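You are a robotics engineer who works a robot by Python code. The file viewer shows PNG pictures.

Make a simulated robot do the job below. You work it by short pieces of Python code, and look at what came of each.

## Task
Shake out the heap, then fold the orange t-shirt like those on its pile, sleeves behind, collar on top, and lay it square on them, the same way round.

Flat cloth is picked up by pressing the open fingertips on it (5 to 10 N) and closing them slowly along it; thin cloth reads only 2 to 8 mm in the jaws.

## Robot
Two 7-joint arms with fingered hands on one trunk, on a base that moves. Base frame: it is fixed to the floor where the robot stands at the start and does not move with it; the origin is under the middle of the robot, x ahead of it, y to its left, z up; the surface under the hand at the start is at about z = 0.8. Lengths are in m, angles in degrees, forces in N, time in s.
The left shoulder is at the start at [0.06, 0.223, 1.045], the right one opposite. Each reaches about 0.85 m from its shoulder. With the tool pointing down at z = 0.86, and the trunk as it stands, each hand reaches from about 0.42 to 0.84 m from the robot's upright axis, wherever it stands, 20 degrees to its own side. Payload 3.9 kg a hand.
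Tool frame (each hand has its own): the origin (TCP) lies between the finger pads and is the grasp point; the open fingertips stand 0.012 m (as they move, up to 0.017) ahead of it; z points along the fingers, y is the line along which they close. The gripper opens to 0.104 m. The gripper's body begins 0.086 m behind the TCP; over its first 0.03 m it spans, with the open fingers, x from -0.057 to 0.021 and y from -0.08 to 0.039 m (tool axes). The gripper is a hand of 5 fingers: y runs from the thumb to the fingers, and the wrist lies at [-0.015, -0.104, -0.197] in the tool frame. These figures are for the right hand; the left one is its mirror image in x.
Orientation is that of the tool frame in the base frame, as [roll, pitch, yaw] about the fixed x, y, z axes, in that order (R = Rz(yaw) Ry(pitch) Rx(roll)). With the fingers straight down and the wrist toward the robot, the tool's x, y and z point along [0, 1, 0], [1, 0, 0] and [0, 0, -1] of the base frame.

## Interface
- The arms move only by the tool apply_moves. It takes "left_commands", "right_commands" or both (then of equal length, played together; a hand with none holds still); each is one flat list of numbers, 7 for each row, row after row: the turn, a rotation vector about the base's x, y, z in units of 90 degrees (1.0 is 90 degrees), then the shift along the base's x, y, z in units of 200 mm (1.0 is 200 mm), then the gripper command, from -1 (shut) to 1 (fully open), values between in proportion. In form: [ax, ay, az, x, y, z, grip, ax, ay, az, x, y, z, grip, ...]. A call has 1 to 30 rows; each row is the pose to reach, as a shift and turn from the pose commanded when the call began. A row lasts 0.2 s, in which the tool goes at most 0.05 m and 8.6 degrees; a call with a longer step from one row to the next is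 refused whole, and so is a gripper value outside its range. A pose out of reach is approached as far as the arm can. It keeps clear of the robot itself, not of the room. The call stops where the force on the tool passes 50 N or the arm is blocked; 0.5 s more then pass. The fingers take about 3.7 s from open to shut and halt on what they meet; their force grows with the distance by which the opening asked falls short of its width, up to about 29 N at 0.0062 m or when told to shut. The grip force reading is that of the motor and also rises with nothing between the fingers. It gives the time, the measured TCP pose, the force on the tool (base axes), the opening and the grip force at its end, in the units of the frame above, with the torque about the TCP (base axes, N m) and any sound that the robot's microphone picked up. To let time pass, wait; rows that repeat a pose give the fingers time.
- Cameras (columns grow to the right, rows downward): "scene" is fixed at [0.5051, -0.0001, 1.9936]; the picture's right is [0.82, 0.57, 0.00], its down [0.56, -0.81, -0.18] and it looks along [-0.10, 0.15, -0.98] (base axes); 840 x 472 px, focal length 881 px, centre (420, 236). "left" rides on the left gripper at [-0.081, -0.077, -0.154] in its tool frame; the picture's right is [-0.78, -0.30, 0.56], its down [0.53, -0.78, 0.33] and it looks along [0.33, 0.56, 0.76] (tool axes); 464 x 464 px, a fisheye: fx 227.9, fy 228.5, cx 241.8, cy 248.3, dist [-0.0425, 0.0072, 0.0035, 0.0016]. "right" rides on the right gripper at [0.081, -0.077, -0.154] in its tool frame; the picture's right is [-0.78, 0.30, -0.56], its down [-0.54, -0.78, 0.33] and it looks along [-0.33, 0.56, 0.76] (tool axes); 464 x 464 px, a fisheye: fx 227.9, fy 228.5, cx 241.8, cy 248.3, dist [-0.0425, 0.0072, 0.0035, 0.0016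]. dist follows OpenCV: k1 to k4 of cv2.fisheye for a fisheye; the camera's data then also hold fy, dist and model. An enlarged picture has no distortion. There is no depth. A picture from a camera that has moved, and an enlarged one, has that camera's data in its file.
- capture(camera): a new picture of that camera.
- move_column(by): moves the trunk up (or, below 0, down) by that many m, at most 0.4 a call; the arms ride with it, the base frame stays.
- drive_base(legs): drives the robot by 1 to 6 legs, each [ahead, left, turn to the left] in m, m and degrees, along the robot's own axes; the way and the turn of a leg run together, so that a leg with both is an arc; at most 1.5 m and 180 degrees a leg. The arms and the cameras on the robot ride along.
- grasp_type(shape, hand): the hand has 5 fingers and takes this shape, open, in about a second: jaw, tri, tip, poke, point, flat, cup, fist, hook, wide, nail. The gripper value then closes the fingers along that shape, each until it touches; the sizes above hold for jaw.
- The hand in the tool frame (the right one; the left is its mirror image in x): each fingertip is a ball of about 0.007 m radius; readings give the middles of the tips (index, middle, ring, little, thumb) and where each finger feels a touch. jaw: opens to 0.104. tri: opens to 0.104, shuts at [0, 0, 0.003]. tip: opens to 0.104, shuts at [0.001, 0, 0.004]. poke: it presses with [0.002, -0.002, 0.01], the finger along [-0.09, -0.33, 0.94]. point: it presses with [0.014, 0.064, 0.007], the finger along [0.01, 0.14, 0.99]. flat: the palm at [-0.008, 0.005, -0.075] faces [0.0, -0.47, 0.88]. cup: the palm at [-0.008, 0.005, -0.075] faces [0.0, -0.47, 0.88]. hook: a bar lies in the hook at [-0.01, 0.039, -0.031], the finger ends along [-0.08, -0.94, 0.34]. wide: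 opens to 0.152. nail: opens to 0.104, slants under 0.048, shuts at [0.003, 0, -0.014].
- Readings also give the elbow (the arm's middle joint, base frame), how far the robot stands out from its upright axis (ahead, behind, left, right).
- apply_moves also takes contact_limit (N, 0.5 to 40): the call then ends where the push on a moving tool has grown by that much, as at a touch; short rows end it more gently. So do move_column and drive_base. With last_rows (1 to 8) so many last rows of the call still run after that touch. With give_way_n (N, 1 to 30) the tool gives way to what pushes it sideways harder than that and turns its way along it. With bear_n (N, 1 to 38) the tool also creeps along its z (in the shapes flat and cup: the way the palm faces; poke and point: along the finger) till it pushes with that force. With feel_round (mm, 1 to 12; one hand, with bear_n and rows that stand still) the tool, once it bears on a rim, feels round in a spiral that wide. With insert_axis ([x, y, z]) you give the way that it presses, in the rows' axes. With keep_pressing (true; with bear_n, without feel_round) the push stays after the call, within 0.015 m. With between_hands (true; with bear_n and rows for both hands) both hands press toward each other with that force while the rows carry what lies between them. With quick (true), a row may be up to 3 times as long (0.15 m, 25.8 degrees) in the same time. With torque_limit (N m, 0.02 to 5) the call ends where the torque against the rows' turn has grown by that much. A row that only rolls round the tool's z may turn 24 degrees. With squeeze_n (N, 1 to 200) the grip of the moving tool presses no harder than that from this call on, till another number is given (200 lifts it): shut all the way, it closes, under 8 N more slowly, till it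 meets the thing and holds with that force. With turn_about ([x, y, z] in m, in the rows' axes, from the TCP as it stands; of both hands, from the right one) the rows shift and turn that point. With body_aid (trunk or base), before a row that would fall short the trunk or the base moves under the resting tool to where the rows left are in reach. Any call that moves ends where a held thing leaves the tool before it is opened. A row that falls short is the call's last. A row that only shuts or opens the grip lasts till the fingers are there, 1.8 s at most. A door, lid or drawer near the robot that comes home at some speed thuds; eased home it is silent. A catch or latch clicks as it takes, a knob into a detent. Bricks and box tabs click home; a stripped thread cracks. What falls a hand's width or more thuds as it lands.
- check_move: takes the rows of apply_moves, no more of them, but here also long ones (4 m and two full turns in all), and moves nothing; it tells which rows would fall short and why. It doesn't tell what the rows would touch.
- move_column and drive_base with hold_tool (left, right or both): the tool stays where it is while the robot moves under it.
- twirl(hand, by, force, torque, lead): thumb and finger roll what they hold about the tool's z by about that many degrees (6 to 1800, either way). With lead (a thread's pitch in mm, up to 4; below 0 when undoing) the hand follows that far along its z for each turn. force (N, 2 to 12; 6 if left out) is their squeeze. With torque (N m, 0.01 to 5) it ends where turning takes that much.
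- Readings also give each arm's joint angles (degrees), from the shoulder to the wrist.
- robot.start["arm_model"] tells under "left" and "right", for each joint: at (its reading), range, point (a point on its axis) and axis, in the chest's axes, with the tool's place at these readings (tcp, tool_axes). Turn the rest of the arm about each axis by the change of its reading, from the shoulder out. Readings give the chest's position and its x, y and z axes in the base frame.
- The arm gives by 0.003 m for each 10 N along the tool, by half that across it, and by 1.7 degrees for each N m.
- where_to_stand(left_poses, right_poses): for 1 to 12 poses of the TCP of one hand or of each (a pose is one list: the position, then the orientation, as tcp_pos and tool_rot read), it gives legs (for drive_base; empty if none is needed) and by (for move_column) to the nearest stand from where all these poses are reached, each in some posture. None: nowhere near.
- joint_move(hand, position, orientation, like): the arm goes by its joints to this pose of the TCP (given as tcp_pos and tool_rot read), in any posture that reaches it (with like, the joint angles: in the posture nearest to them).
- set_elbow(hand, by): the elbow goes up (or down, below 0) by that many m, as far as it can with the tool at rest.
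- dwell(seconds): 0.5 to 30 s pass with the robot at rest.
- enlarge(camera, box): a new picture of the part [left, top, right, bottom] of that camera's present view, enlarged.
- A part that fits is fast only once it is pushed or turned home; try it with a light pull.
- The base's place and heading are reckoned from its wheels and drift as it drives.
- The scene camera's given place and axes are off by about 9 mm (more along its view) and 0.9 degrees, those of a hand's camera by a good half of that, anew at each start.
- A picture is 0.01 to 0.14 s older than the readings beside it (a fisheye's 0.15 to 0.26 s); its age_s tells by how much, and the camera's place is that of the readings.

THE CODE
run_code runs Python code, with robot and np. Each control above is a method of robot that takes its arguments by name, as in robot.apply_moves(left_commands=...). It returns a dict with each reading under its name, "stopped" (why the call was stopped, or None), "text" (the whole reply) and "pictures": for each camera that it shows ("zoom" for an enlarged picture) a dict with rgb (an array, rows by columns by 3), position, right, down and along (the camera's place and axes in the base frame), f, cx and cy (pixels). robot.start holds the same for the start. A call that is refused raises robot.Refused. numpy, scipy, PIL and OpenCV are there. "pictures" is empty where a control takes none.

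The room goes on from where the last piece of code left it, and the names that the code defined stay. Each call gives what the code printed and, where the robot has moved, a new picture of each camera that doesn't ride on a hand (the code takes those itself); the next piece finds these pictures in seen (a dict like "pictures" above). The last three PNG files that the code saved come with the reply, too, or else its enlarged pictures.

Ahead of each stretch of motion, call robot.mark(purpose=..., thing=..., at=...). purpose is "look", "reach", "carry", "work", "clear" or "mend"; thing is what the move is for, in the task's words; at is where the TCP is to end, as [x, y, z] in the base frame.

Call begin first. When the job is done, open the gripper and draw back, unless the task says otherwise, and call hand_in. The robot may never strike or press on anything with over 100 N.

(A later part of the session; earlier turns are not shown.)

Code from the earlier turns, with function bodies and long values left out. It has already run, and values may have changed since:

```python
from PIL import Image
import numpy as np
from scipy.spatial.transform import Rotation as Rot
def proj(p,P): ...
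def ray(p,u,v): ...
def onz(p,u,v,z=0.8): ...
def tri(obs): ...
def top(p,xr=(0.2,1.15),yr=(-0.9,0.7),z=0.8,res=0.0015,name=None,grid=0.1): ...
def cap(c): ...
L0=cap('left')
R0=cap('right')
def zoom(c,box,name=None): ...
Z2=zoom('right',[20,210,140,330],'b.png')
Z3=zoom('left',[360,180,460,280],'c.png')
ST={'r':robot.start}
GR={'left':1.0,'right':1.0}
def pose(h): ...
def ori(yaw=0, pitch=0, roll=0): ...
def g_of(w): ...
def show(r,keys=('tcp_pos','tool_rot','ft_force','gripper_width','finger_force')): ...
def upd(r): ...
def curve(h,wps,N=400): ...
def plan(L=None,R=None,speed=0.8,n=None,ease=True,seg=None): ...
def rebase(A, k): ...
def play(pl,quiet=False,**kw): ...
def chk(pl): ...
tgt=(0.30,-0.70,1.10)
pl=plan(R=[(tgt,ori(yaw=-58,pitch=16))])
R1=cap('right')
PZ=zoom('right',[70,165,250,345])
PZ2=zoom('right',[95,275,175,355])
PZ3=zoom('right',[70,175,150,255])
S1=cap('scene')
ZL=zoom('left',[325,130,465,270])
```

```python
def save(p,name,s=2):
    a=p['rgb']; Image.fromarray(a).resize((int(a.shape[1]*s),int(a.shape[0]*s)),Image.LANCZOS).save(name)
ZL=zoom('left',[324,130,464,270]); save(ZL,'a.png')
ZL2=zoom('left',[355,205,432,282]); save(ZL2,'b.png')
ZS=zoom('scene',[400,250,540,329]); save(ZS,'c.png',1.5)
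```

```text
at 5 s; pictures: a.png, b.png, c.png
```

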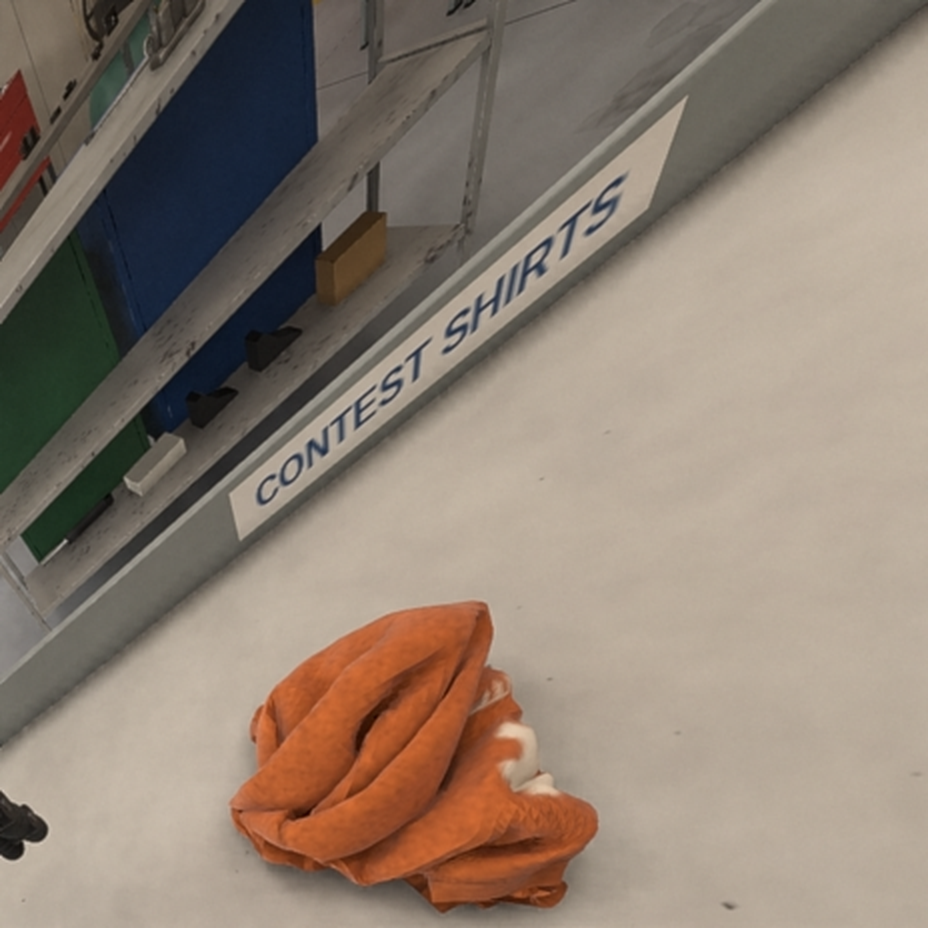

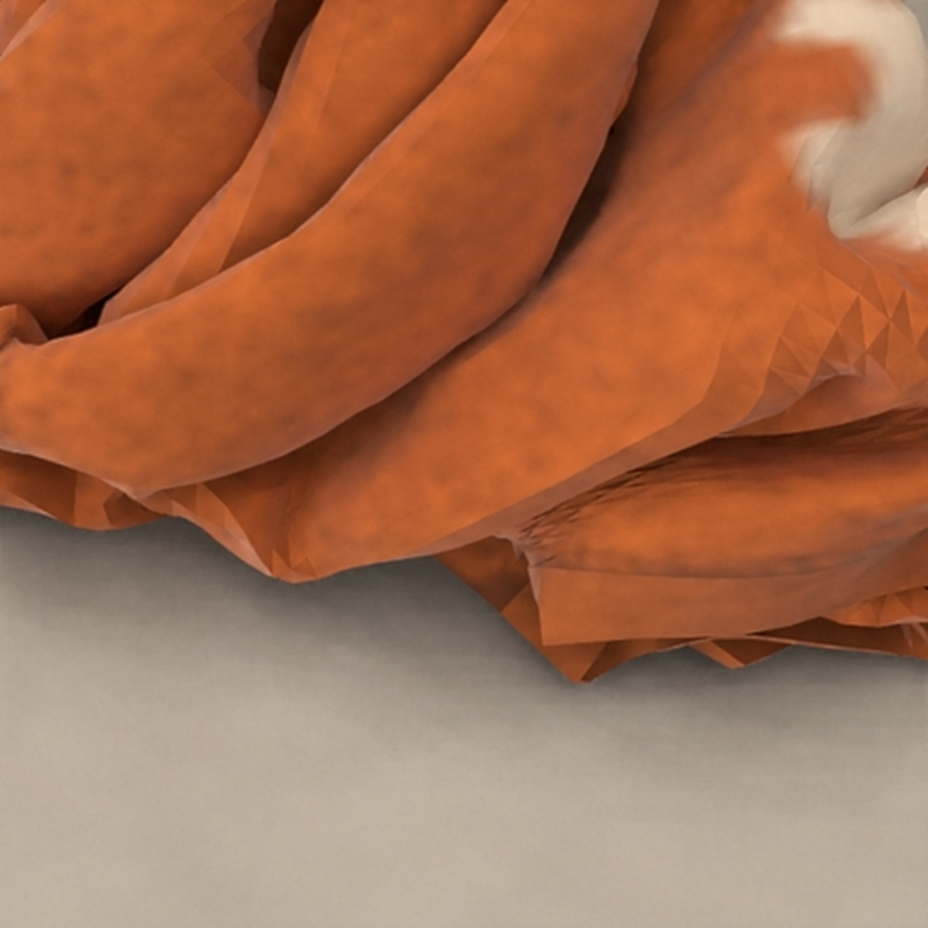

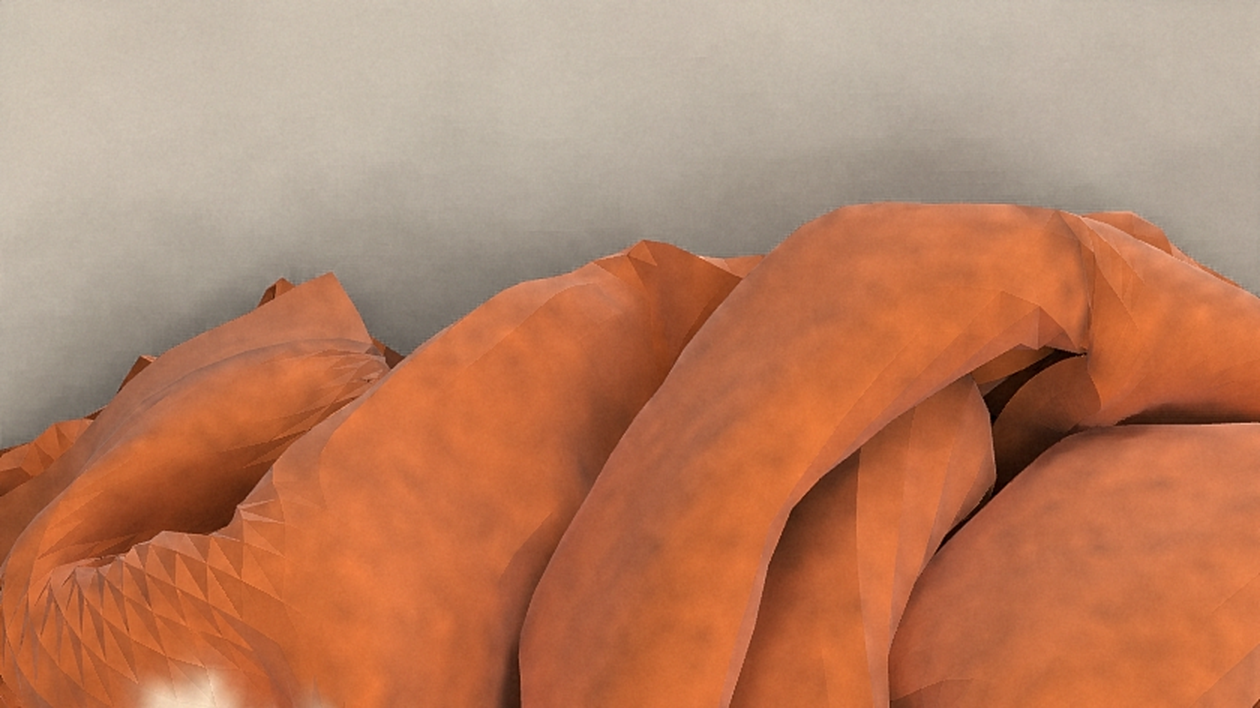

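```python
for nm,a,b in [('collar tip',(545,645),(332,272)),('neck',(510,540),(385,365)),('shoulder',(295,580),(645,240)),('far',(5,345),(1080,220))]:
    print(nm,*tri([(ZL2,a[0]/2,a[1]/2),(ZS,b[0]/1.5,b[1]/1.5)]))
from scipy import ndimage as ndi
def specks(p,sig=1.0,thr=0.06,z=0.8):
    a=p['rgb'].astype(float); g=a.mean(2)
    bg=ndi.median_filter(g,int(8*sig)|1); d=(bg-ndi.gaussian_filter(g,sig*0.7))/np.maximum(bg,1)
    sat=(a.max(2)-a.min(2))/np.maximum(a.max(2),1)
    gm=ndi.gaussian_gradient_magnitude(bg,2)
    okm=ndi.minimum_filter((bg>120)&(ndi.median_filter(sat,7)<0.22)&(gm<1.5),int(8*sig)|1)
    mx=(ndi.maximum_filter(d,int(6*sig)|1)==d)&(d>thr)&okm
    out=[]
    k=int(np.ceil(2*sig))
    for v,u in zip(*np.nonzero(mx)):
        if u<k or v<k or u>=g.shape[1]-k or v>=g.shape[0]-k: continue
        w=np.maximum(d[v-k:v+k+1,u-k:u+k+1]-d[v,u]*0.4,0); yy,xx=np.mgrid[-k:k+1,-k:k+1]
        uu=u+(w*xx).sum()/w.sum()+0.5; vv=v+(w*yy).sum()/w.sum()+0.5
        if ray(p,uu,vv)[2]>-0.3: continue
        X=onz(p,uu,vv,z)
        xr=0.205+0.05*X[1]
        if xr<X[0]<xr+0.72 and -1.0<X[1]<0.66: out.append((uu,vv,X,d[v,u]))
    return out
for nm,p in [('S1',S1),('L0',L0),('R0',R0),('R1',R1)]:
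    print(nm,[(round(o[2][0],3),round(o[2][1],3),round(o[3],2)) for o in specks(p,thr=0.04)])
```

```text
collar tip [0.43874589 0.13680757 0.83602097] [0.0015022039541626648, 0.001502203954162692]
neck [0.45531818 0.12990909 0.8477676 ] [0.0037083923709233433, 0.003708392370923363]
shoulder [0.47236283 0.16512983 0.8414369 ] [0.0006963595368078456, 0.0006963595368078092]
far [0.52172087 0.19047784 0.9135722 ] [0.0015563044275774185, 0.00155630442757734]
S1 [(np.float64(0.548), np.float64(0.625), np.float64(0.39)), (np.float64(0.225), np.float64(0.394), np.float64(0.09)), (np.float64(0.678), np.float64(0.648), np.float64(0.11)), (np.float64(0.249), np.float64(0.331), np.float64(0.29)), (np.float64(0.657), np.float64(0.495), np.float64(0.32)), (np.float64(0.261), np.float64(0.039), np.float64(0.12)), (np.float64(0.331), np.float64(0.035), np.float64(0.45)), (np.float64(0.37), np.float64(0.02), np.float64(0.36)), (np.float64(0.232), np.float64(-0.092), np.float64(0.42)), (np.float64(0.398), np.float64(-0.082), np.float64(0.1)), (np.float64(0.473), np.float64(-0.045), np.float64(0.08))]
L0 [(np.float64(0.675), np.float64(0.498), np.float64(0.1)), (np.float64(0.53), np.float64(0.391), np.float64(0.17)), (np.float64(0.254), np.float64(0.333), np.float64(0.16))]
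R0 [(np.float64(0.47), np.float64(-0.043), np.float64(0.05)), (np.float64(0.369), np.float64(0.023), np.float64(0.24)), (np.float64(0.33), np.float64(0.039), np.float64(0.32)), (np.float64(0.229), np.float64(-0.085), np.float64(0.26))]
R1 [(np.float64(0.719), np.float64(-0.738), np.float64(0.04)), (np.float64(0.434), np.float64(-0.529), np.float64(0.04))]
at 5 s; pictures: none, as the robot has not moved
```

```python
oL=ori(yaw=-26,pitch=33)
G1=np.array([0.476,0.148,0.842])
pre=G1-oL.apply([0,0,1])*0.085
pl=plan(L=[(pre,oL,g_of(0.05))],R=[((0.40,-0.28,1.10),ori(yaw=10,pitch=25))])
chk(pl)
robot.mark(purpose='reach',thing='orange t-shirt, left shoulder',at=[float(x) for x in G1])
r=play(pl)
print(r['left_fingertips'])
L2=cap('left');R2=cap('right'); save(L2,'a.png')
uv=proj(L2,G1); print(uv)
def zat(c,P,half=45,name=None,s=2,base=None):
    p=base if base is not None else cap(c)
    u,v=proj(p,P); H,W=p['rgb'].shape[:2]
    hw=half*W/H
    u=np.clip(u,hw,W-hw); v=np.clip(v,half,H-half)
    z=zoom(c,[u-hw,v-half,u+hw,v+half])
    if name: save(z,name,s if c!='scene' else 1.5)
    return z
ZL3=zat('left',G1,60,'b.png',base=L2)
ZR3=zat('right',G1+[0.04,-0.04,0],50,'c.png',base=R2)
```

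```text
13 rows: left hand would fall short: row 10, 11, 12, 13 (row 10: joint 4 at its end (1 is at the shoulder); short by 0.02 m and 4.0 degrees; the last pose is in reach with the trunk moved by 0.05 m; with body_aid the robot looks for a place from which the rows are in reach)
left fingertips at the last pose, as now bent (base frame): [[0.477, 0.142, 0.943], [0.485, 0.156, 0.942], [0.492, 0.172, 0.946], [0.487, 0.191, 0.961], [0.391, 0.19, 0.88]]
right fingertips at the last pose, as now bent (base frame): [[0.451, -0.265, 1.122], [0.456, -0.281, 1.121], [0.457, -0.298, 1.125], [0.45, -0.315, 1.141], [0.348, -0.289, 1.073]]
t 8.2 stopped: None
  left tcp_pos=[0.4406, 0.21, 0.9564] tool_rot=[156.0, 1.4, 70.8] ft_force=[0.1, 0.1, 0.2] gripper_width=0.0573 finger_force=0.1
  right tcp_pos=[0.3815, -0.3561, 1.1] tool_rot=[156.3, -0.8, 87.7] ft_force=[0.5, -0.4, -0.2] gripper_width=0.1038 finger_force=0.0
[[-0.007, 0.0365, 0.0039], [0.011, 0.0371, 0.0048], [0.0279, 0.0368, -0.0008], [0.0427, 0.0401, -0.0126], [-0.0001, -0.0377, 0.0027]]
[324.8755778  288.88366481]
at 8 s; pictures: scene, a.png, b.png, c.png
```

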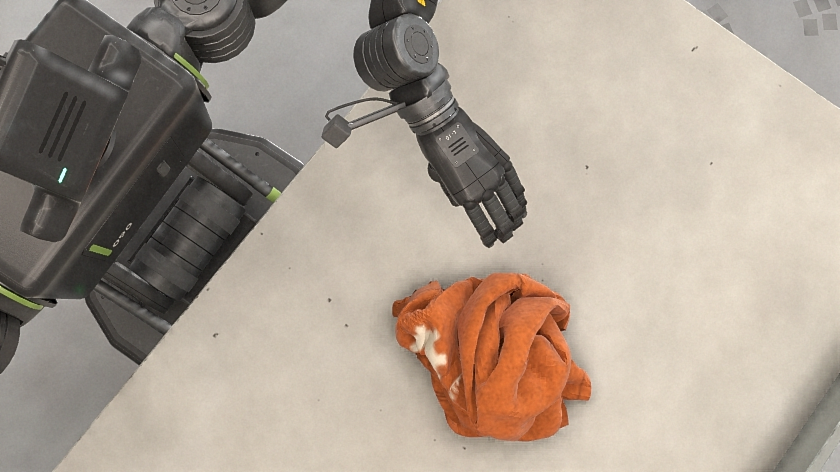

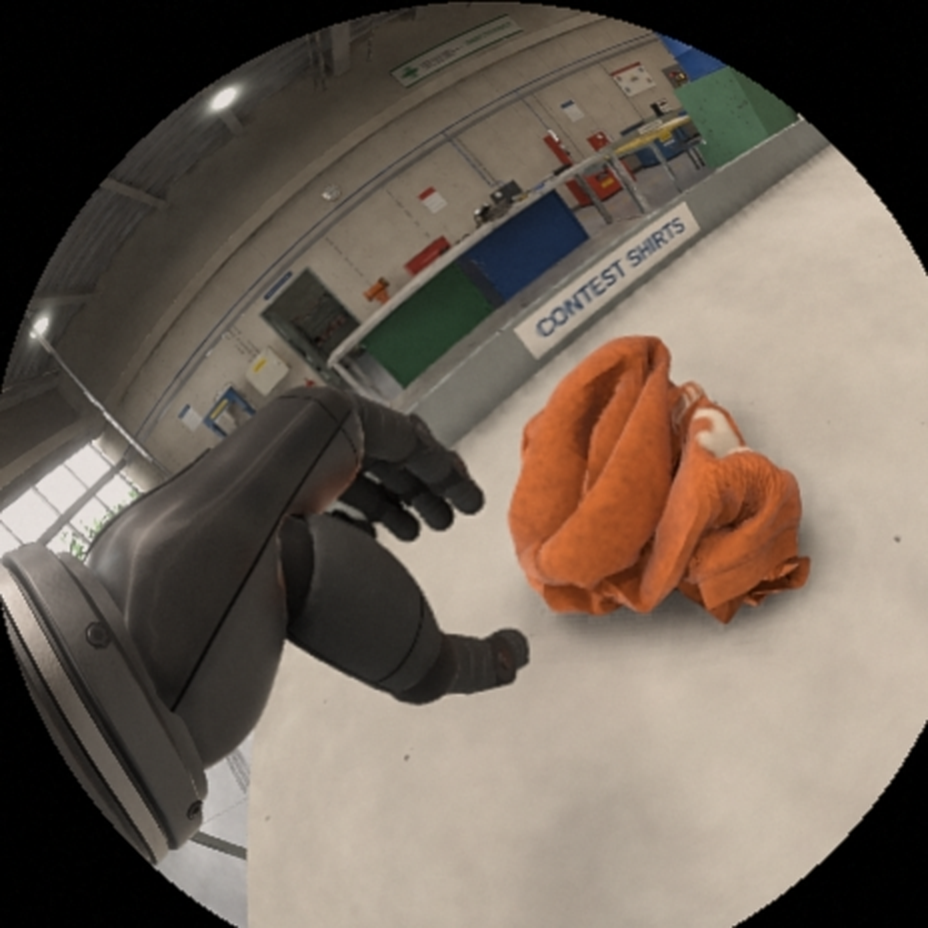

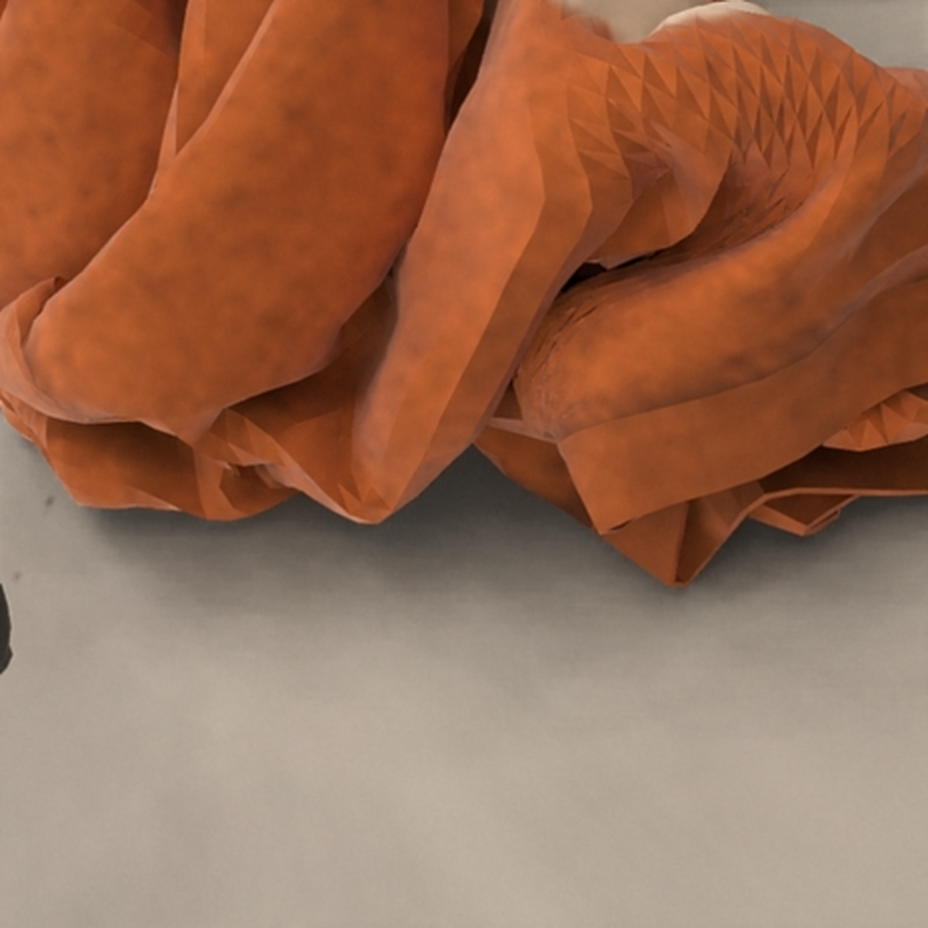

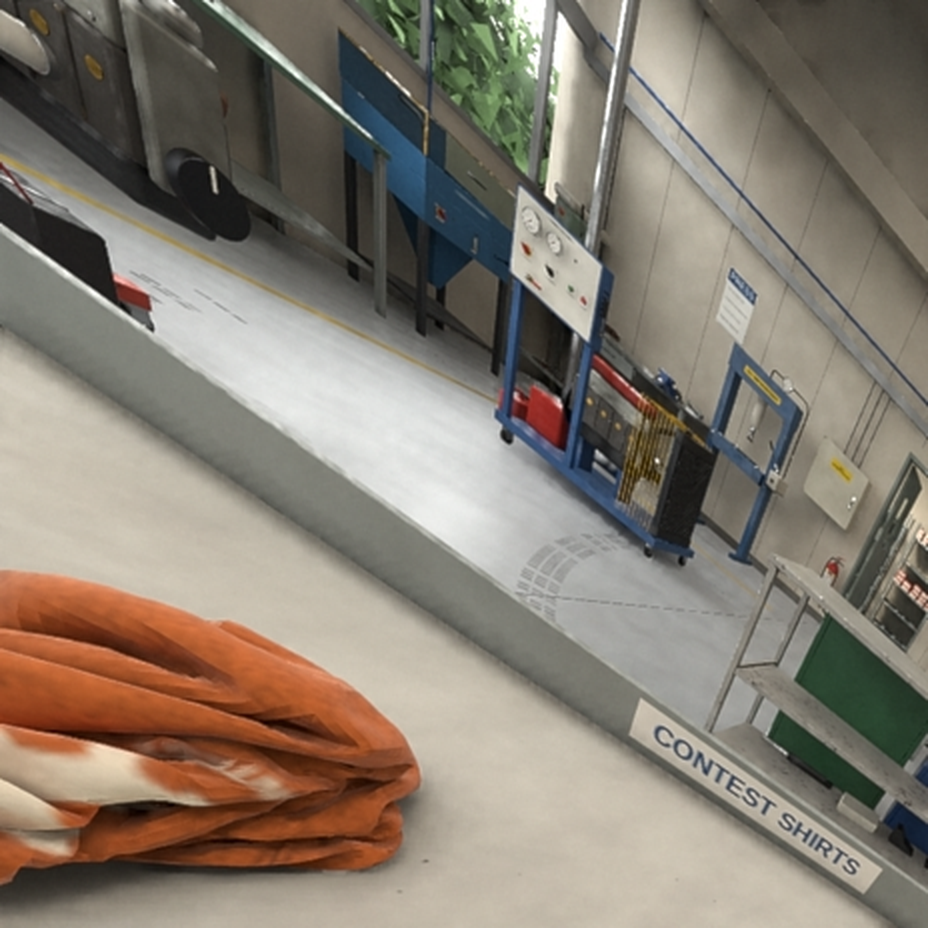

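```python
GR['left']=g_of(0.0573)
for nm,a,b,c in [('collar tip',(545,645),(600,533),(332,272)),('shoulder',(295,580),(378,522),(645,240)),('p3',(140,497),(195,443),None),('p4',(200,487),(222,415),None),('low',(582,683),(680,587),(281,278)),('neck',(537,568),(560,440),(372,342))]:
    print(nm,*tri([(ZL2,a[0]/2,a[1]/2),(ZL3,b[0]/2,b[1]/2)]))
    if c: print('   with scene',*tri([(ZL2,a[0]/2,a[1]/2),(ZL3,b[0]/2,b[1]/2),(ZS,c[0]/1.5,c[1]/1.5)]))
print([(np.round(o[2][:2],3),round(o[3],2)) for o in specks(L2,thr=0.04)])
print([(np.round(o[2][:2],3),round(o[3],2)) for o in specks(R2,thr=0.04)])
AM=robot.start['arm_model']
def fk(h,q):
    m=AM[h]; Rr=np.eye(3); t=np.zeros(3); pts=[];axs=[]
    for i in range(7):
        a=np.array(m['axis'][i]); p=np.array(m['point'][i]); pts.append(Rr@p+t); axs.append(Rr@a)
        Ri=Rot.from_rotvec(a*np.radians(q[i]-m['at'][i])).as_matrix()
        t=t+Rr@(p-Ri@p); Rr=Rr@Ri
    return Rr@np.array(m['tcp'])+t, Rr@np.array(m['tool_axes']).T, np.array(pts), np.array(axs)
r=ST['r']; C=np.array(r['chest axes']).T; cp=np.array(r['chest position'])
for h in ('left','right'):
    p,Rm,pts,_=fk(h,r[h+'_joint angles']); print(h,r[h+'_joint angles'],C@p+cp,r[h+'_tcp_pos'],np.linalg.norm(pts[5]-pts[1]))
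for q4 in (2,30,60,90,120,144):
    q=list(r['left_joint angles']); q[3]=q4; pts=fk('left',q)[2]; print(q4,np.linalg.norm(pts[5]-pts[1]))
def reach(pl):
    n=len(next(iter(pl.values()))); idx=np.unique(np.round(np.linspace(0,n-1,min(n,30))).astype(int))
    t=robot.check_move(**{h+'_commands':[float(x) for x in A[idx].ravel()] for h,A in pl.items()})['text']
    t='\n'.join(l for l in t.split('\n') if 'fingertips' not in l)
    return 'every row is in reach' in t, t
def do(pl,purpose,thing,at=None,**kw):
    ok,t=reach(pl)
    if not ok: raise RuntimeError(t)
    if at is None:
        h=next(iter(pl)); at=pose(h)[0]+pl[h][-1,3:6]*0.2
    robot.mark(purpose=purpose,thing=thing,at=[round(float(x),4) for x in at])
    return play(pl,**kw)
```

```text
collar tip [0.44316699 0.13359681 0.81508272] [0.001279660588437831, 0.0012796605884378115]
   with scene [0.43844078 0.13633686 0.82575131] [0.0034284237054030406, 0.0018643642965845183, 0.001816154043637262]
shoulder [0.47796499 0.16141481 0.81461566] [0.0016940109975022118, 0.0016940109975022172]
   with scene [0.47286298 0.16446602 0.82525622] [0.0038647698173332958, 0.0029070476331327904, 0.003432722750115979]
p3 [0.50300597 0.17913255 0.84280827] [0.001532410769034353, 0.0015324107690342745]
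p4 [0.49560055 0.17034696 0.85157885] [0.001899561396646893, 0.0018995613966468956]
low [0.43622017 0.12879001 0.79602396] [0.0012882715117639425, 0.0012882715117639586]
   with scene [0.43131002 0.13244286 0.80921661] [0.00362656522712623, 0.002284205694769283, 0.001999965777952148]
neck [0.45571532 0.12658765 0.8257168 ] [0.0005263030570615532, 0.0005263030570615497]
   with scene [0.4500599  0.12981378 0.83697959] [0.0034893465998153796, 0.001901352764844763, 0.0020223999021788106]
[(array([ 0.396, -0.091]), np.float64(0.04)), (array([0.37 , 0.015]), np.float64(0.26)), (array([0.675, 0.503]), np.float64(0.05)), (array([0.527, 0.397]), np.float64(0.2)), (array([0.562, 0.638]), np.float64(0.09))]
[(array([ 0.534, -0.34 ]), np.float64(0.07))]
left [98.7, 81.1, -75.2, 143.9, 54.2, -56.0, 56.9] [0.43881469 0.20866639 0.95787806] [0.4406, 0.21, 0.9564] 0.2345113564657384
right [130.8, 93.1, -68.3, 134.4, -95.9, 84.2, -136.1] [ 0.37968931 -0.35742041  1.10105052] [0.3815, -0.3561, 1.1] 0.28190654134863985
2 0.6306288647775888
30 0.6189568537625646
60 0.5657807905051693
90 0.4741457872517684
120 0.35037199435879113
144 0.23400273274504554
at 8 s; pictures: none, as the robot has not moved
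```

```python
from scipy.optimize import least_squares
OBS=[]  # (camera name, meta, u, v, weight sigma in rad, base epoch)
EPOCH=[0]
def meta(p): return {k:v for k,v in p.items() if k!='rgb'}
def add_obs(c,p,sig,thr=0.06):
    n=0
    for u,v,X,d in specks(p,sig=sig,thr=thr):
        OBS.append(dict(c=c,p=meta(p),u=u,v=v,X=X,ep=EPOCH[0],d=d)); n+=1
    return n
def tiles(c):
    out=[]
    if c=='scene':
        for i in range(3):
            for j in range(3): out.append(zoom(c,[i*270,j*151,i*270+300,j*151+169]))
    else:
        p=cap(c)
        for i in range(4):
            for j in range(4):
                b=[20+i*100,20+j*100,144+i*100,144+j*100]
                d=ray(p,(b[0]+b[2])/2,(b[1]+b[3])/2)
                if d[2]<-0.15: out.append(zoom(c,b))
    return out
for c in ('scene','left','right'):
    print(c,sum(add_obs(c,p,2.0) for p in tiles(c)))
print(add_obs('left',L0,1.0),add_obs('right',R0,1.0,0.045),add_obs('right',Z2,3.0),add_obs('left',Z3,3.0),add_obs('left',ZL,2.0))
CAL={'scene':np.zeros(6),'left':np.zeros(6),'right':np.zeros(6)}; TZ=[0.8]
def fix(c,p,cal=None):
    e=CAL[c] if cal is None else cal
    q=dict(p)
    M=np.c_[p['right'],p['down'],p['along']]
    if 'M0' in p: M0=p['M0']
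    else: M0=M
    D=Rot.from_rotvec(M0@e[3:]).as_matrix()
    q['position']=p['position']+M0@e[:3]
    for k in ('right','down','along'): q[k]=D@p[k]
    return q
print({k:v for k,v in meta(ZL3).items()},meta(L2))
print(meta(ZS))
for o in sorted(OBS,key=lambda o:o['X'][1]): print(o['c'],np.round(o['X'][:2],3),round(o['d'],2),np.round(o['p']['position'],2))
Image.fromarray(np.zeros((8,8,3),np.uint8)).save('n.png')
```

```text
scene 17
left 12
right 8
3 4 2 2 1
{'position': array([0.2898, 0.1799, 1.067 ]), 'right': array([-0.3002, -0.7328, -0.6106]), 'down': array([-0.3729,  0.6794, -0.632 ]), 'along': array([ 0.878 ,  0.038 , -0.4772]), 'f': 653.0, 'cx': -64.0, 'cy': 81.6, 'age_s': 0.17} {'position': array([0.2898, 0.1799, 1.067 ]), 'right': array([-0.3002, -0.7328, -0.6106]), 'down': array([-0.3729,  0.6794, -0.632 ]), 'along': array([ 0.878 ,  0.038 , -0.4772]), 'f': 227.9, 'cx': 241.8, 'cy': 248.3, 'fy': 228.5, 'dist': array([-0.0425,  0.0072,  0.0035,  0.0016]), 'model': 'fisheye', 'age_s': 0.17}
{'position': array([ 5.0510e-01, -1.0000e-04,  1.9936e+00]), 'right': array([0.8212, 0.5707, 0.    ]), 'down': array([ 0.5615, -0.808 , -0.1786]), 'along': array([-0.1019,  0.1466, -0.9839]), 'f': 5262.3, 'cx': 121.3, 'cy': -83.6, 'age_s': 0.058}
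right [ 0.259 -0.747] 0.16 [ 0.25 -0.27  1.21]
left [ 0.542 -0.363] 0.08 [0.29 0.18 1.07]
left [ 0.542 -0.363] 0.12 [0.29 0.18 1.07]
right [ 0.533 -0.34 ] 0.22 [ 0.25 -0.27  1.21]
right [ 0.724 -0.223] 0.07 [ 0.25 -0.27  1.21]
right [ 0.724 -0.223] 0.06 [ 0.25 -0.27  1.21]
right [ 0.725 -0.174] 0.08 [ 0.25 -0.27  1.21]
right [ 0.725 -0.174] 0.09 [ 0.25 -0.27  1.21]
left [ 0.397 -0.09 ] 0.09 [0.29 0.18 1.07]
right [ 0.229 -0.085] 0.26 [ 0.42 -0.    1.17]
scene [ 0.398 -0.082] 0.1 [ 0.51 -0.    1.99]
right [ 0.396 -0.08 ] 0.08 [ 0.25 -0.27  1.21]
left [ 0.476 -0.054] 0.07 [0.29 0.18 1.07]
left [ 0.476 -0.054] 0.08 [0.29 0.18 1.07]
left [ 0.478 -0.054] 0.07 [0.38 0.24 1.22]
right [ 0.471 -0.046] 0.07 [ 0.25 -0.27  1.21]
left [ 0.56  -0.046] 0.07 [0.29 0.18 1.07]
left [ 0.56  -0.046] 0.08 [0.29 0.18 1.07]
left [ 0.561 -0.046] 0.07 [0.38 0.24 1.22]
scene [ 0.473 -0.045] 0.11 [ 0.51 -0.    1.99]
right [ 0.47  -0.043] 0.05 [ 0.42 -0.    1.17]
scene [ 0.554 -0.036] 0.17 [ 0.51 -0.    1.99]
scene [ 0.592 -0.023] 0.32 [ 0.51 -0.    1.99]
left [0.374 0.014] 0.23 [0.38 0.24 1.22]
scene [0.37 0.02] 0.37 [ 0.51 -0.    1.99]
right [0.369 0.023] 0.24 [ 0.42 -0.    1.17]
right [0.368 0.023] 0.26 [ 0.42 -0.    1.17]
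scene [0.331 0.035] 0.43 [ 0.51 -0.    1.99]
right [0.33  0.039] 0.32 [ 0.42 -0.    1.17]
right [0.33  0.039] 0.37 [ 0.42 -0.    1.17]
scene [0.261 0.039] 0.15 [ 0.51 -0.    1.99]
scene [0.261 0.039] 0.15 [ 0.51 -0.    1.99]
scene [0.542 0.241] 0.12 [ 0.51 -0.    1.99]
scene [0.542 0.241] 0.11 [ 0.51 -0.    1.99]
left [0.254 0.333] 0.16 [0.38 0.24 1.22]
scene [0.522 0.383] 0.07 [ 0.51 -0.    1.99]
scene [0.517 0.391] 0.44 [ 0.51 -0.    1.99]
left [0.53  0.391] 0.17 [0.38 0.24 1.22]
left [0.527 0.396] 0.29 [0.29 0.18 1.07]
left [0.526 0.397] 0.3 [0.29 0.18 1.07]
scene [0.657 0.495] 0.34 [ 0.51 -0.    1.99]
scene [0.657 0.495] 0.34 [ 0.51 -0.    1.99]
left [0.675 0.498] 0.1 [0.38 0.24 1.22]
left [0.673 0.503] 0.1 [0.29 0.18 1.07]
scene [0.312 0.512] 0.07 [ 0.51 -0.    1.99]
scene [0.303 0.515] 0.15 [ 0.51 -0.    1.99]
left [0.561 0.638] 0.17 [0.29 0.18 1.07]
left [0.562 0.638] 0.25 [0.29 0.18 1.07]
scene [0.678 0.648] 0.12 [ 0.51 -0.    1.99]
at 8 s; pictures: n.png
```

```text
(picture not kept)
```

```python
FEAT=[[('left',ZL2,545/2,645/2),('left',ZL3,600/2,533/2),('scene',ZS,332/1.5,272/1.5)],
      [('left',ZL2,582/2,683/2),('left',ZL3,680/2,587/2),('scene',ZS,281/1.5,278/1.5)]]
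def bundle(tol=0.024,verbose=True,fixz=None):
    obs=[o for o in OBS if o['ep']==0 and not (o['c']=='scene' and o['d']<0.08)]
    Xs=np.array([onz(fix(o['c'],o['p']),o['u'],o['v'],TZ[0])[:2] for o in obs])
    from scipy.cluster.hierarchy import fcluster,linkage
    lab=fcluster(linkage(Xs,'single'),tol,'distance')
    keep=[l for l in set(lab) if len({tuple(np.round(obs[i]['p']['position'],3)) for i in np.nonzero(lab==l)[0]})>1]
    idx={l:i for i,l in enumerate(keep)}
    x0=np.r_[CAL['scene'],CAL['left'],CAL['right'],TZ[0],np.array([Xs[lab==l].mean(0) for l in keep]).ravel()]
    sg=np.r_[0.006,0.006,0.012,[np.radians(0.6)]*3,[0.0035]*3,[np.radians(0.35)]*3,[0.0035]*3,[np.radians(0.35)]*3]
    def res(x):
        cal={'scene':x[:6],'left':x[6:12],'right':x[12:18]}; out=[x[:18]/sg,[(x[18]-0.8)/0.02 if fixz is None else (x[18]-fixz)/0.0007]]
        for o,l in zip(obs,lab):
            if l not in idx: continue
            q=fix(o['c'],o['p'],cal[o['c']]); P=np.r_[x[19+2*idx[l]:21+2*idx[l]],x[18]]
            d=P-q['position']; d/=np.linalg.norm(d)
            out.append(np.cross(d,ray(q,o['u'],o['v']))/(0.0006 if o['c']=='scene' else 0.002))
        for F in FEAT:
            X,e=tri([(fix(c,p,cal[c]),u,v) for c,p,u,v in F]); out.append(np.array(e)/0.001)
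        return np.concatenate(out)
    s=least_squares(res,x0,loss='soft_l1',x_scale=0.01)
    CAL['scene'],CAL['left'],CAL['right']=s.x[:6],s.x[6:12],s.x[12:18]; TZ[0]=s.x[18]
    cov=np.linalg.inv(s.jac.T@s.jac)
    if verbose:
        print('n',len(keep),'cost',s.cost,'rms',np.sqrt(np.mean(s.fun[19:]**2)),'max',np.abs(s.fun).max(),'z',TZ[0],'+-',np.sqrt(cov[18,18]))
        for c in CAL: print(c,np.round(CAL[c][:3]*1000,1),np.round(np.degrees(CAL[c][3:]),2))
    return s.x[19:].reshape(-1,2)
SP=bundle(); SP=bundle(0.012)
for nm,a,b,c in [('collar tip',(545,645),(600,533),(332,272)),('shoulder',(295,580),(378,522),(645,240)),('p3',(140,497),(195,443),None),('p4',(200,487),(222,415),None),('low',(582,683),(680,587),(281,278)),('neck',(537,568),(560,440),(372,342))]:
    print(nm,*tri([(fix('left',ZL2),a[0]/2,a[1]/2),(fix('left',ZL3),b[0]/2,b[1]/2)]+([(fix('scene',ZS),c[0]/1.5,c[1]/1.5)] if c else [])))
```

```text
n 7 cost 6.12901351970909 rms 0.1876982595627926 max 2.6081094035723416 z 0.7987512446933104 +- 0.002170845426885802
scene [-0.3  0.2 -2.7] [0.07 0.27 0.56]
left [-0.7  5.3  9.1] [-0.37  0.25  0.05]
right [ 1.9 -2.8  0.3] [ 0.29 -0.09 -0.1 ]
n 8 cost 6.261047650890121 rms 0.189379512262035 max 2.540428049485025 z 0.7988467185049898 +- 0.0021638737595275673
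scene [-0.4  0.2 -2.8] [0.1  0.28 0.5 ]
left [-0.9  5.3  8.9] [-0.44  0.21  0.04]
right [ 1.7 -3.3  0.4] [ 0.22 -0.12 -0.09]
collar tip [0.43961749 0.14214326 0.81889116] [0.00017228403919663214, 0.00017129072916697612, 7.641483780352315e-05]
shoulder [0.47435683 0.17016495 0.81712933] [0.0017870066819883137, 0.0013917636758154991, 0.003093950875946908]
p3 [0.49873887 0.18581516 0.84249878] [0.00011165235668768414, 0.00011165235668771264]
p4 [0.49152096 0.17728224 0.85121837] [0.0005389269628955997, 0.0005389269628956108]
low [0.43243624 0.13828409 0.80252354] [0.00045004919885963514, 0.0004647101489897914, 0.0008054330682140705]
neck [0.45131352 0.13556596 0.82967286] [0.0005879557776355279, 0.00044757956833966475, 0.00026004206485361005]
at 8 s; pictures: none, as the robot has not moved
```

```python
G1=np.array([0.478,0.157,0.823]); oL=ori(yaw=-15,pitch=25)
robot.mark(purpose='reach',thing='orange t-shirt, left shoulder',at=[float(x) for x in G1])
r=upd(robot.move_column(by=0.2,hold_tool='left')); show(r); print(r['chest position'],r['chest axes'],r['trunk travel left (down, up)'])
pl=plan(L=[(G1-oL.apply([0,0,1])*0.05,oL,g_of(0.042)),(G1,oL,g_of(0.042))],speed=0.55)
r=do(pl,'reach','orange t-shirt, left shoulder')
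print(r['text'])
L3=cap('left'); ZL4=zat('left',G1,60,'b.png',base=L3)
```

```text
t 11.8 stopped: None
  left tcp_pos=[0.441, 0.2091, 0.9557] tool_rot=[156.1, 1.4, 70.8] ft_force=[0.4, 0.3, 0.1] gripper_width=0.058 finger_force=0.1
  right tcp_pos=[0.3813, -0.3566, 1.2999] tool_rot=[156.3, -0.8, 87.7] ft_force=[0.3, 0.0, 0.2] gripper_width=0.1038 finger_force=0.1
[-0.0295, -0.0004, 1.2554] [[1.0, 0.0, -0.0023], [0.0, 1.0, 0.0004], [0.0023, -0.0004, 1.0]] [-0.37, 0.021]
t 13.8 stopped: None
  left tcp_pos=[0.4775, 0.1566, 0.824] tool_rot=[155.2, 0.1, 75.1] ft_force=[-0.2, -0.2, 1.7] gripper_width=0.0409 finger_force=0.1
  right tcp_pos=[0.3811, -0.3571, 1.3004] tool_rot=[156.3, -0.8, 87.7] ft_force=[0.4, -0.3, -0.1] gripper_width=0.1038 finger_force=0.1
time_s: 13.8
left_tcp_pos: [0.4775, 0.1566, 0.824]
left_tool_rot: [155.2, 0.1, 75.1]
left_ft_force: [-0.2, -0.2, 1.7]
left_torque: [0.02, 0.02, 0.02]
left_gripper_width: 0.0409
left_finger_force: 0.1
left_shape: jaw
left_fingertips: [[-0.006, 0.0276, 0.0037], [0.0104, 0.0286, 0.0037], [0.0272, 0.0282, -0.0001], [0.0431, 0.0313, -0.0119], [-0.0001, -0.0286, 0.0033]]
left_touch: [-, -, -, -, [-0.0042, -0.0317, 0.0113]]
left_joint angles: [46.4, 48.4, -91.4, 103.6, -22.7, -43.9, 96.9]
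left_elbow: [0.178, 0.455, 1.095]
right_tcp_pos: [0.3811, -0.3571, 1.3004]
right_tool_rot: [156.3, -0.8, 87.7]
right_ft_force: [0.4, -0.3, -0.1]
right_torque: [0.04, 0.02, 0.03]
right_gripper_width: 0.1038
right_finger_force: 0.1
right_shape: jaw
right_fingertips: [[0.006, 0.0586, 0.0026], [-0.011, 0.059, 0.0041], [-0.0272, 0.0594, 0.0001], [-0.0426, 0.0569, -0.0194], [-0.0002, -0.0595, 0.0018]]
right_joint angles: [79.1, 87.8, -34.7, 129.9, -103.6, 79.9, -135.8]
right_elbow: [0.037, -0.55, 1.267]
left joints allow a turn about the tool's z of: [310.0, -150.0]
trunk travel left (down, up): [-0.37, 0.021]
robot x, y, heading: [-0.0031, -0.0031, 0.0]
stands out: [0.53, 0.32, 0.52, 0.62]
chest position: [-0.0296, -0.001, 1.2554]
chest axes: [[1.0, 0.0001, -0.0022], [-0.0001, 1.0, 0.0008], [0.0022, -0.0008, 1.0]]
at 14 s; pictures: scene, b.png
```

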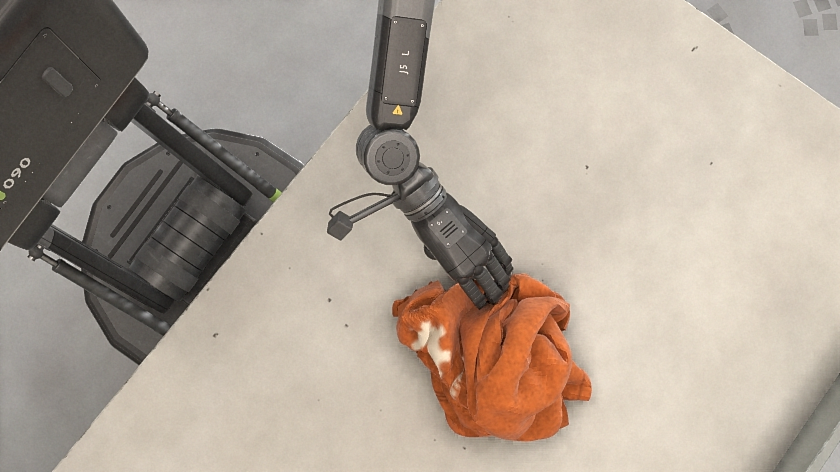

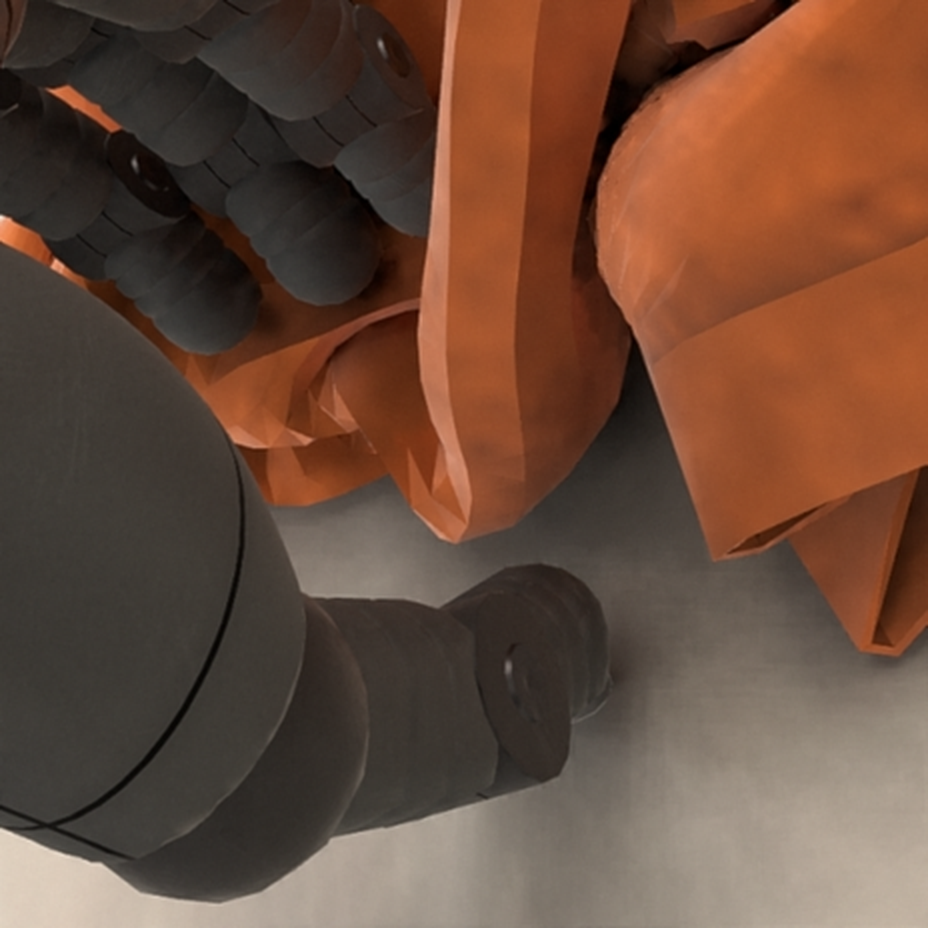

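```python
def grip(L=None,R=None,n=1,**kw):
    pl={}
    for h,g in (('left',L),('right',R)):
        if g is not None:
            A=np.zeros((n,7)); A[:,6]=np.linspace(GR[h],g,n+1)[1:]; pl[h]=A
    return play(pl,**kw)
robot.mark(purpose='reach',thing='orange t-shirt, left shoulder',at=[float(x) for x in G1])
r=grip(L=-1); print(r.get('left_touch'),r['left_fingertips'])
ZL4=zat('left',G1,60,'b.png')
```

```text
t 16.8 stopped: None
  left tcp_pos=[0.4779, 0.1581, 0.8239] tool_rot=[155.2, 0.1, 75.1] ft_force=[0.3, -0.1, 0.2] gripper_width=0.0 finger_force=29.1
  right tcp_pos=[0.3815, -0.3571, 1.3] tool_rot=[156.3, -0.8, 87.7] ft_force=[0.3, -0.2, -0.2] gripper_width=0.1038 finger_force=0.0
None [[-0.0066, 0.0007, 0.0048], [0.0121, -0.0002, 0.0027], [0.0266, 0.0007, 0.001], [0.0428, 0.0018, -0.0122], [0.0017, -0.0045, 0.002]]
at 17 s; pictures: scene, b.png
```

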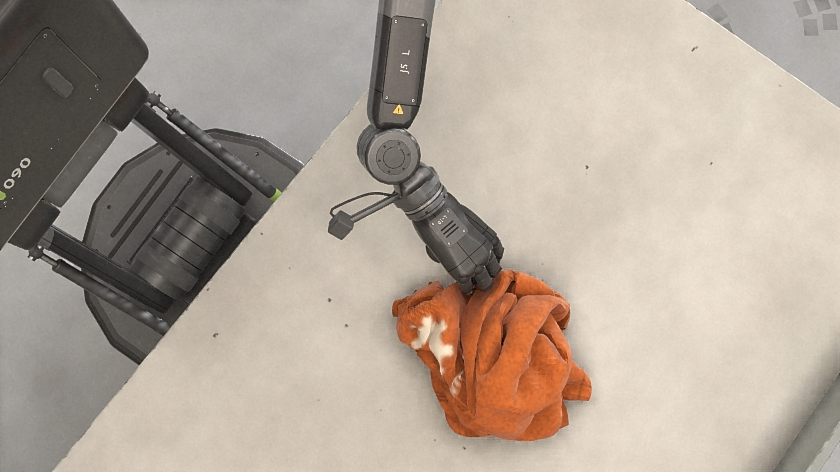

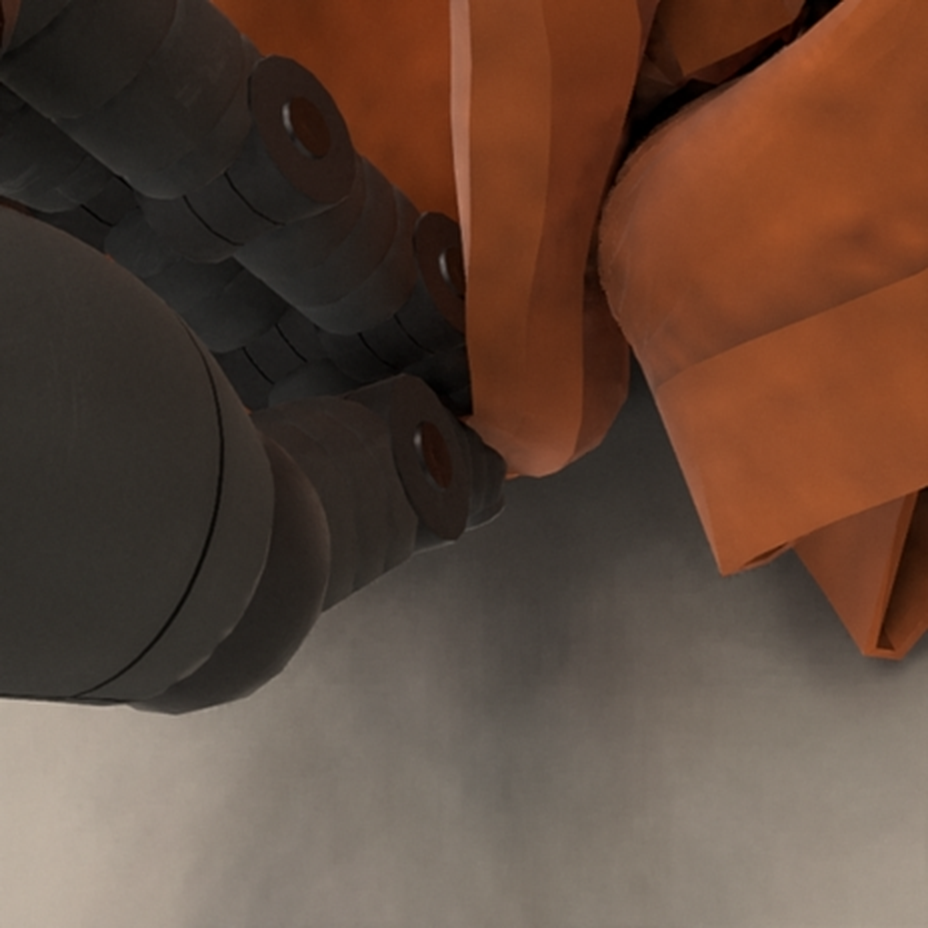

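```python
pl=plan(L=[((0.48,0.17,0.90),ori(yaw=-15,pitch=25)),((0.50,0.17,1.06),ori(yaw=-15,pitch=35))],speed=0.6)
r=do(pl,'work','orange t-shirt, lift the heap',at=(0.50,0.17,1.06)); print(r.get('left_touch'))
save(cap('left'),'a.png'); save(cap('right'),'b.png')
```

```text
t 19.6 stopped: None
  left tcp_pos=[0.5002, 0.1692, 1.0604] tool_rot=[144.6, 0.1, 75.0] ft_force=[0.1, -0.2, -0.7] gripper_width=0.0 finger_force=28.6
  right tcp_pos=[0.3816, -0.3569, 1.3] tool_rot=[156.3, -0.8, 87.7] ft_force=[0.5, -0.2, -0.2] gripper_width=0.1038 finger_force=0.0
None
at 20 s; pictures: scene, a.png, b.png
```

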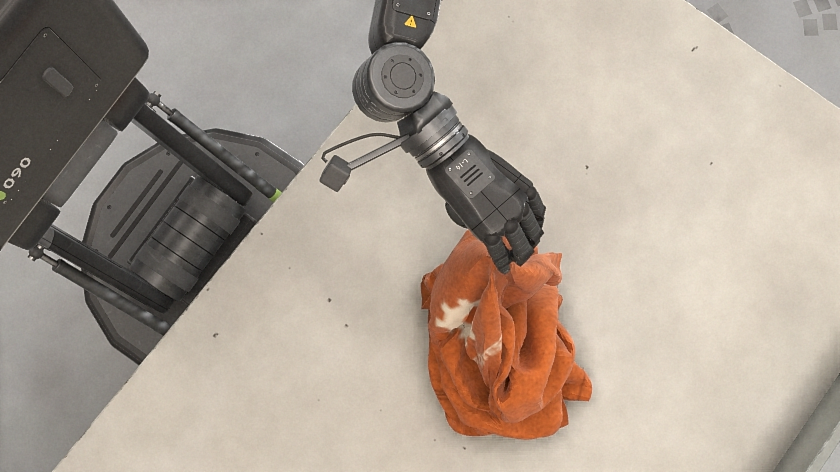

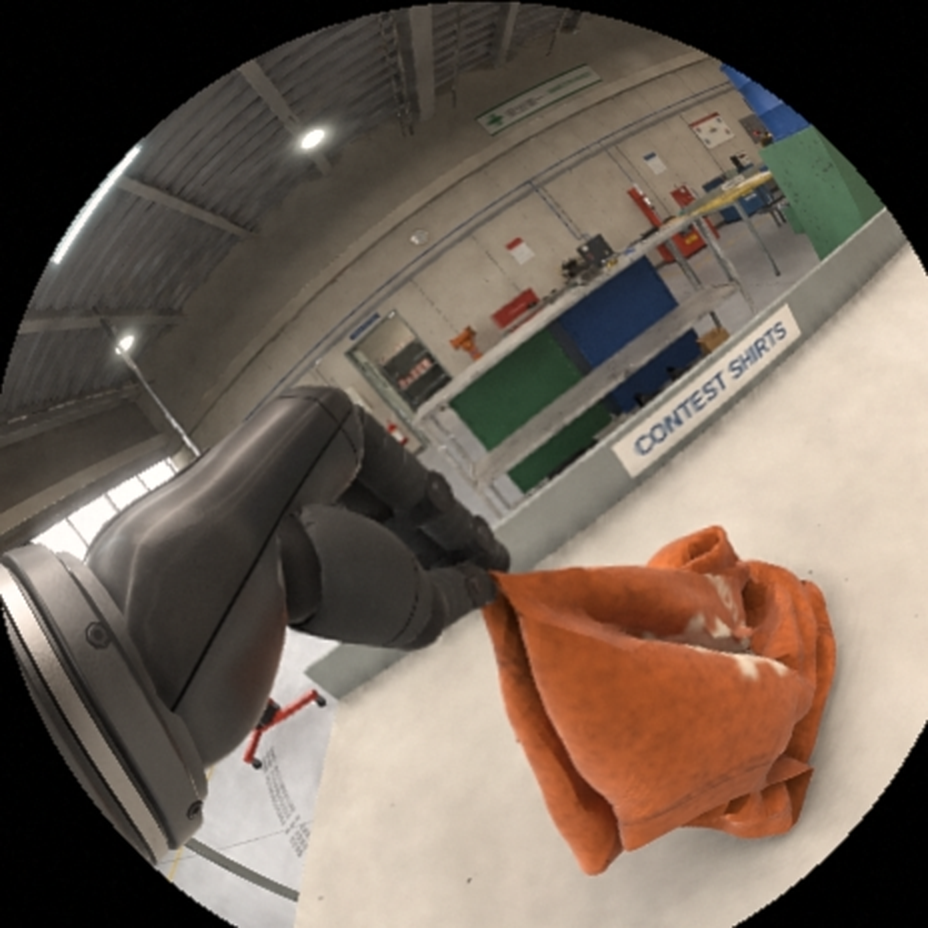

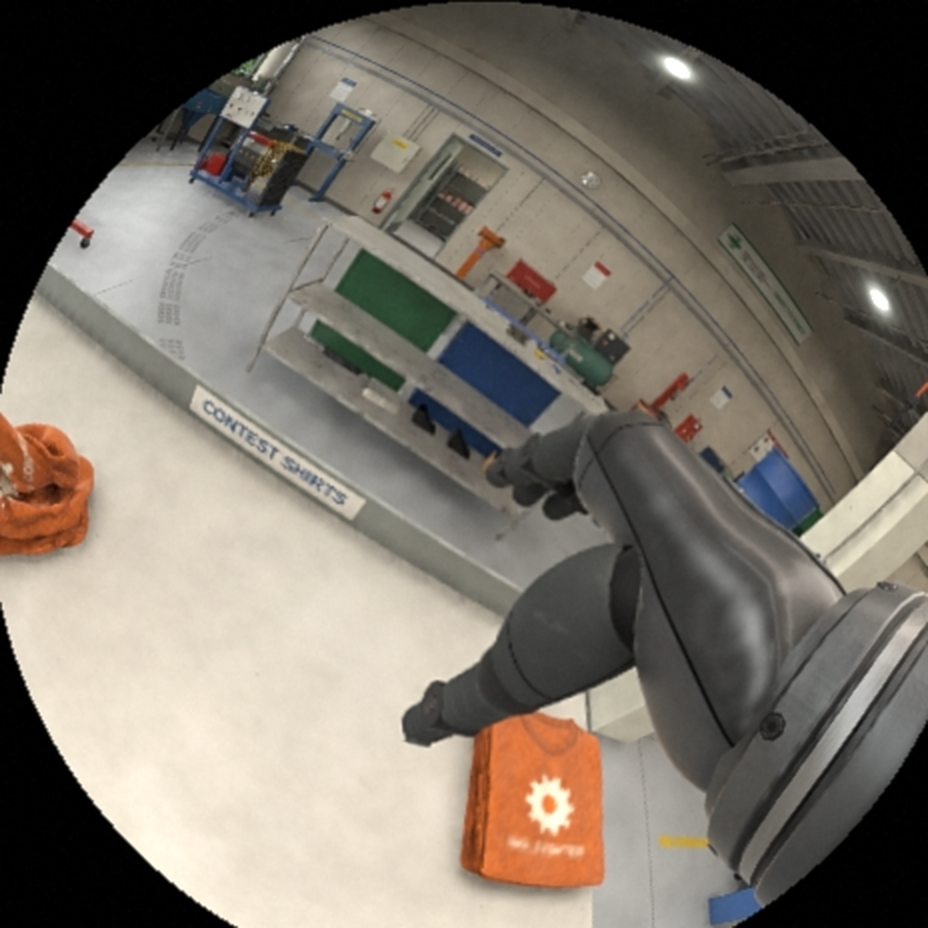

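```python
R3=cap('right')
PZ4=zoom('right',[215,345,315,450]); save(PZ4,'a.png')
print(sum(add_obs('right',p,2.0) for p in tiles('right')), sum(add_obs('left',p,2.0) for p in tiles('left')), add_obs('right',PZ,1.5))
SP=bundle(0.012)
pl=plan(L=[((0.52,0.15,1.62),ori(yaw=-15,pitch=75))],R=[((0.42,-0.20,1.30),ori(yaw=35,pitch=65))],speed=0.8)
print(reach(pl))
```

```text
9 9 3
n 12 cost 23.47413272688559 rms 0.7410367501456876 max 6.507492101611195 z 0.7983641404555974 +- 0.0013558096372974016
scene [-0.7  0.6  2.6] [0.03 0.27 0.68]
left [ 1.2  4.7 10.7] [-0.32  0.3   0.14]
right [ 3.6 -1.2  5.8] [ 0.15 -0.7   0.06]
(True, 'every row is in reach')
at 21 s; pictures: scene, a.png
```

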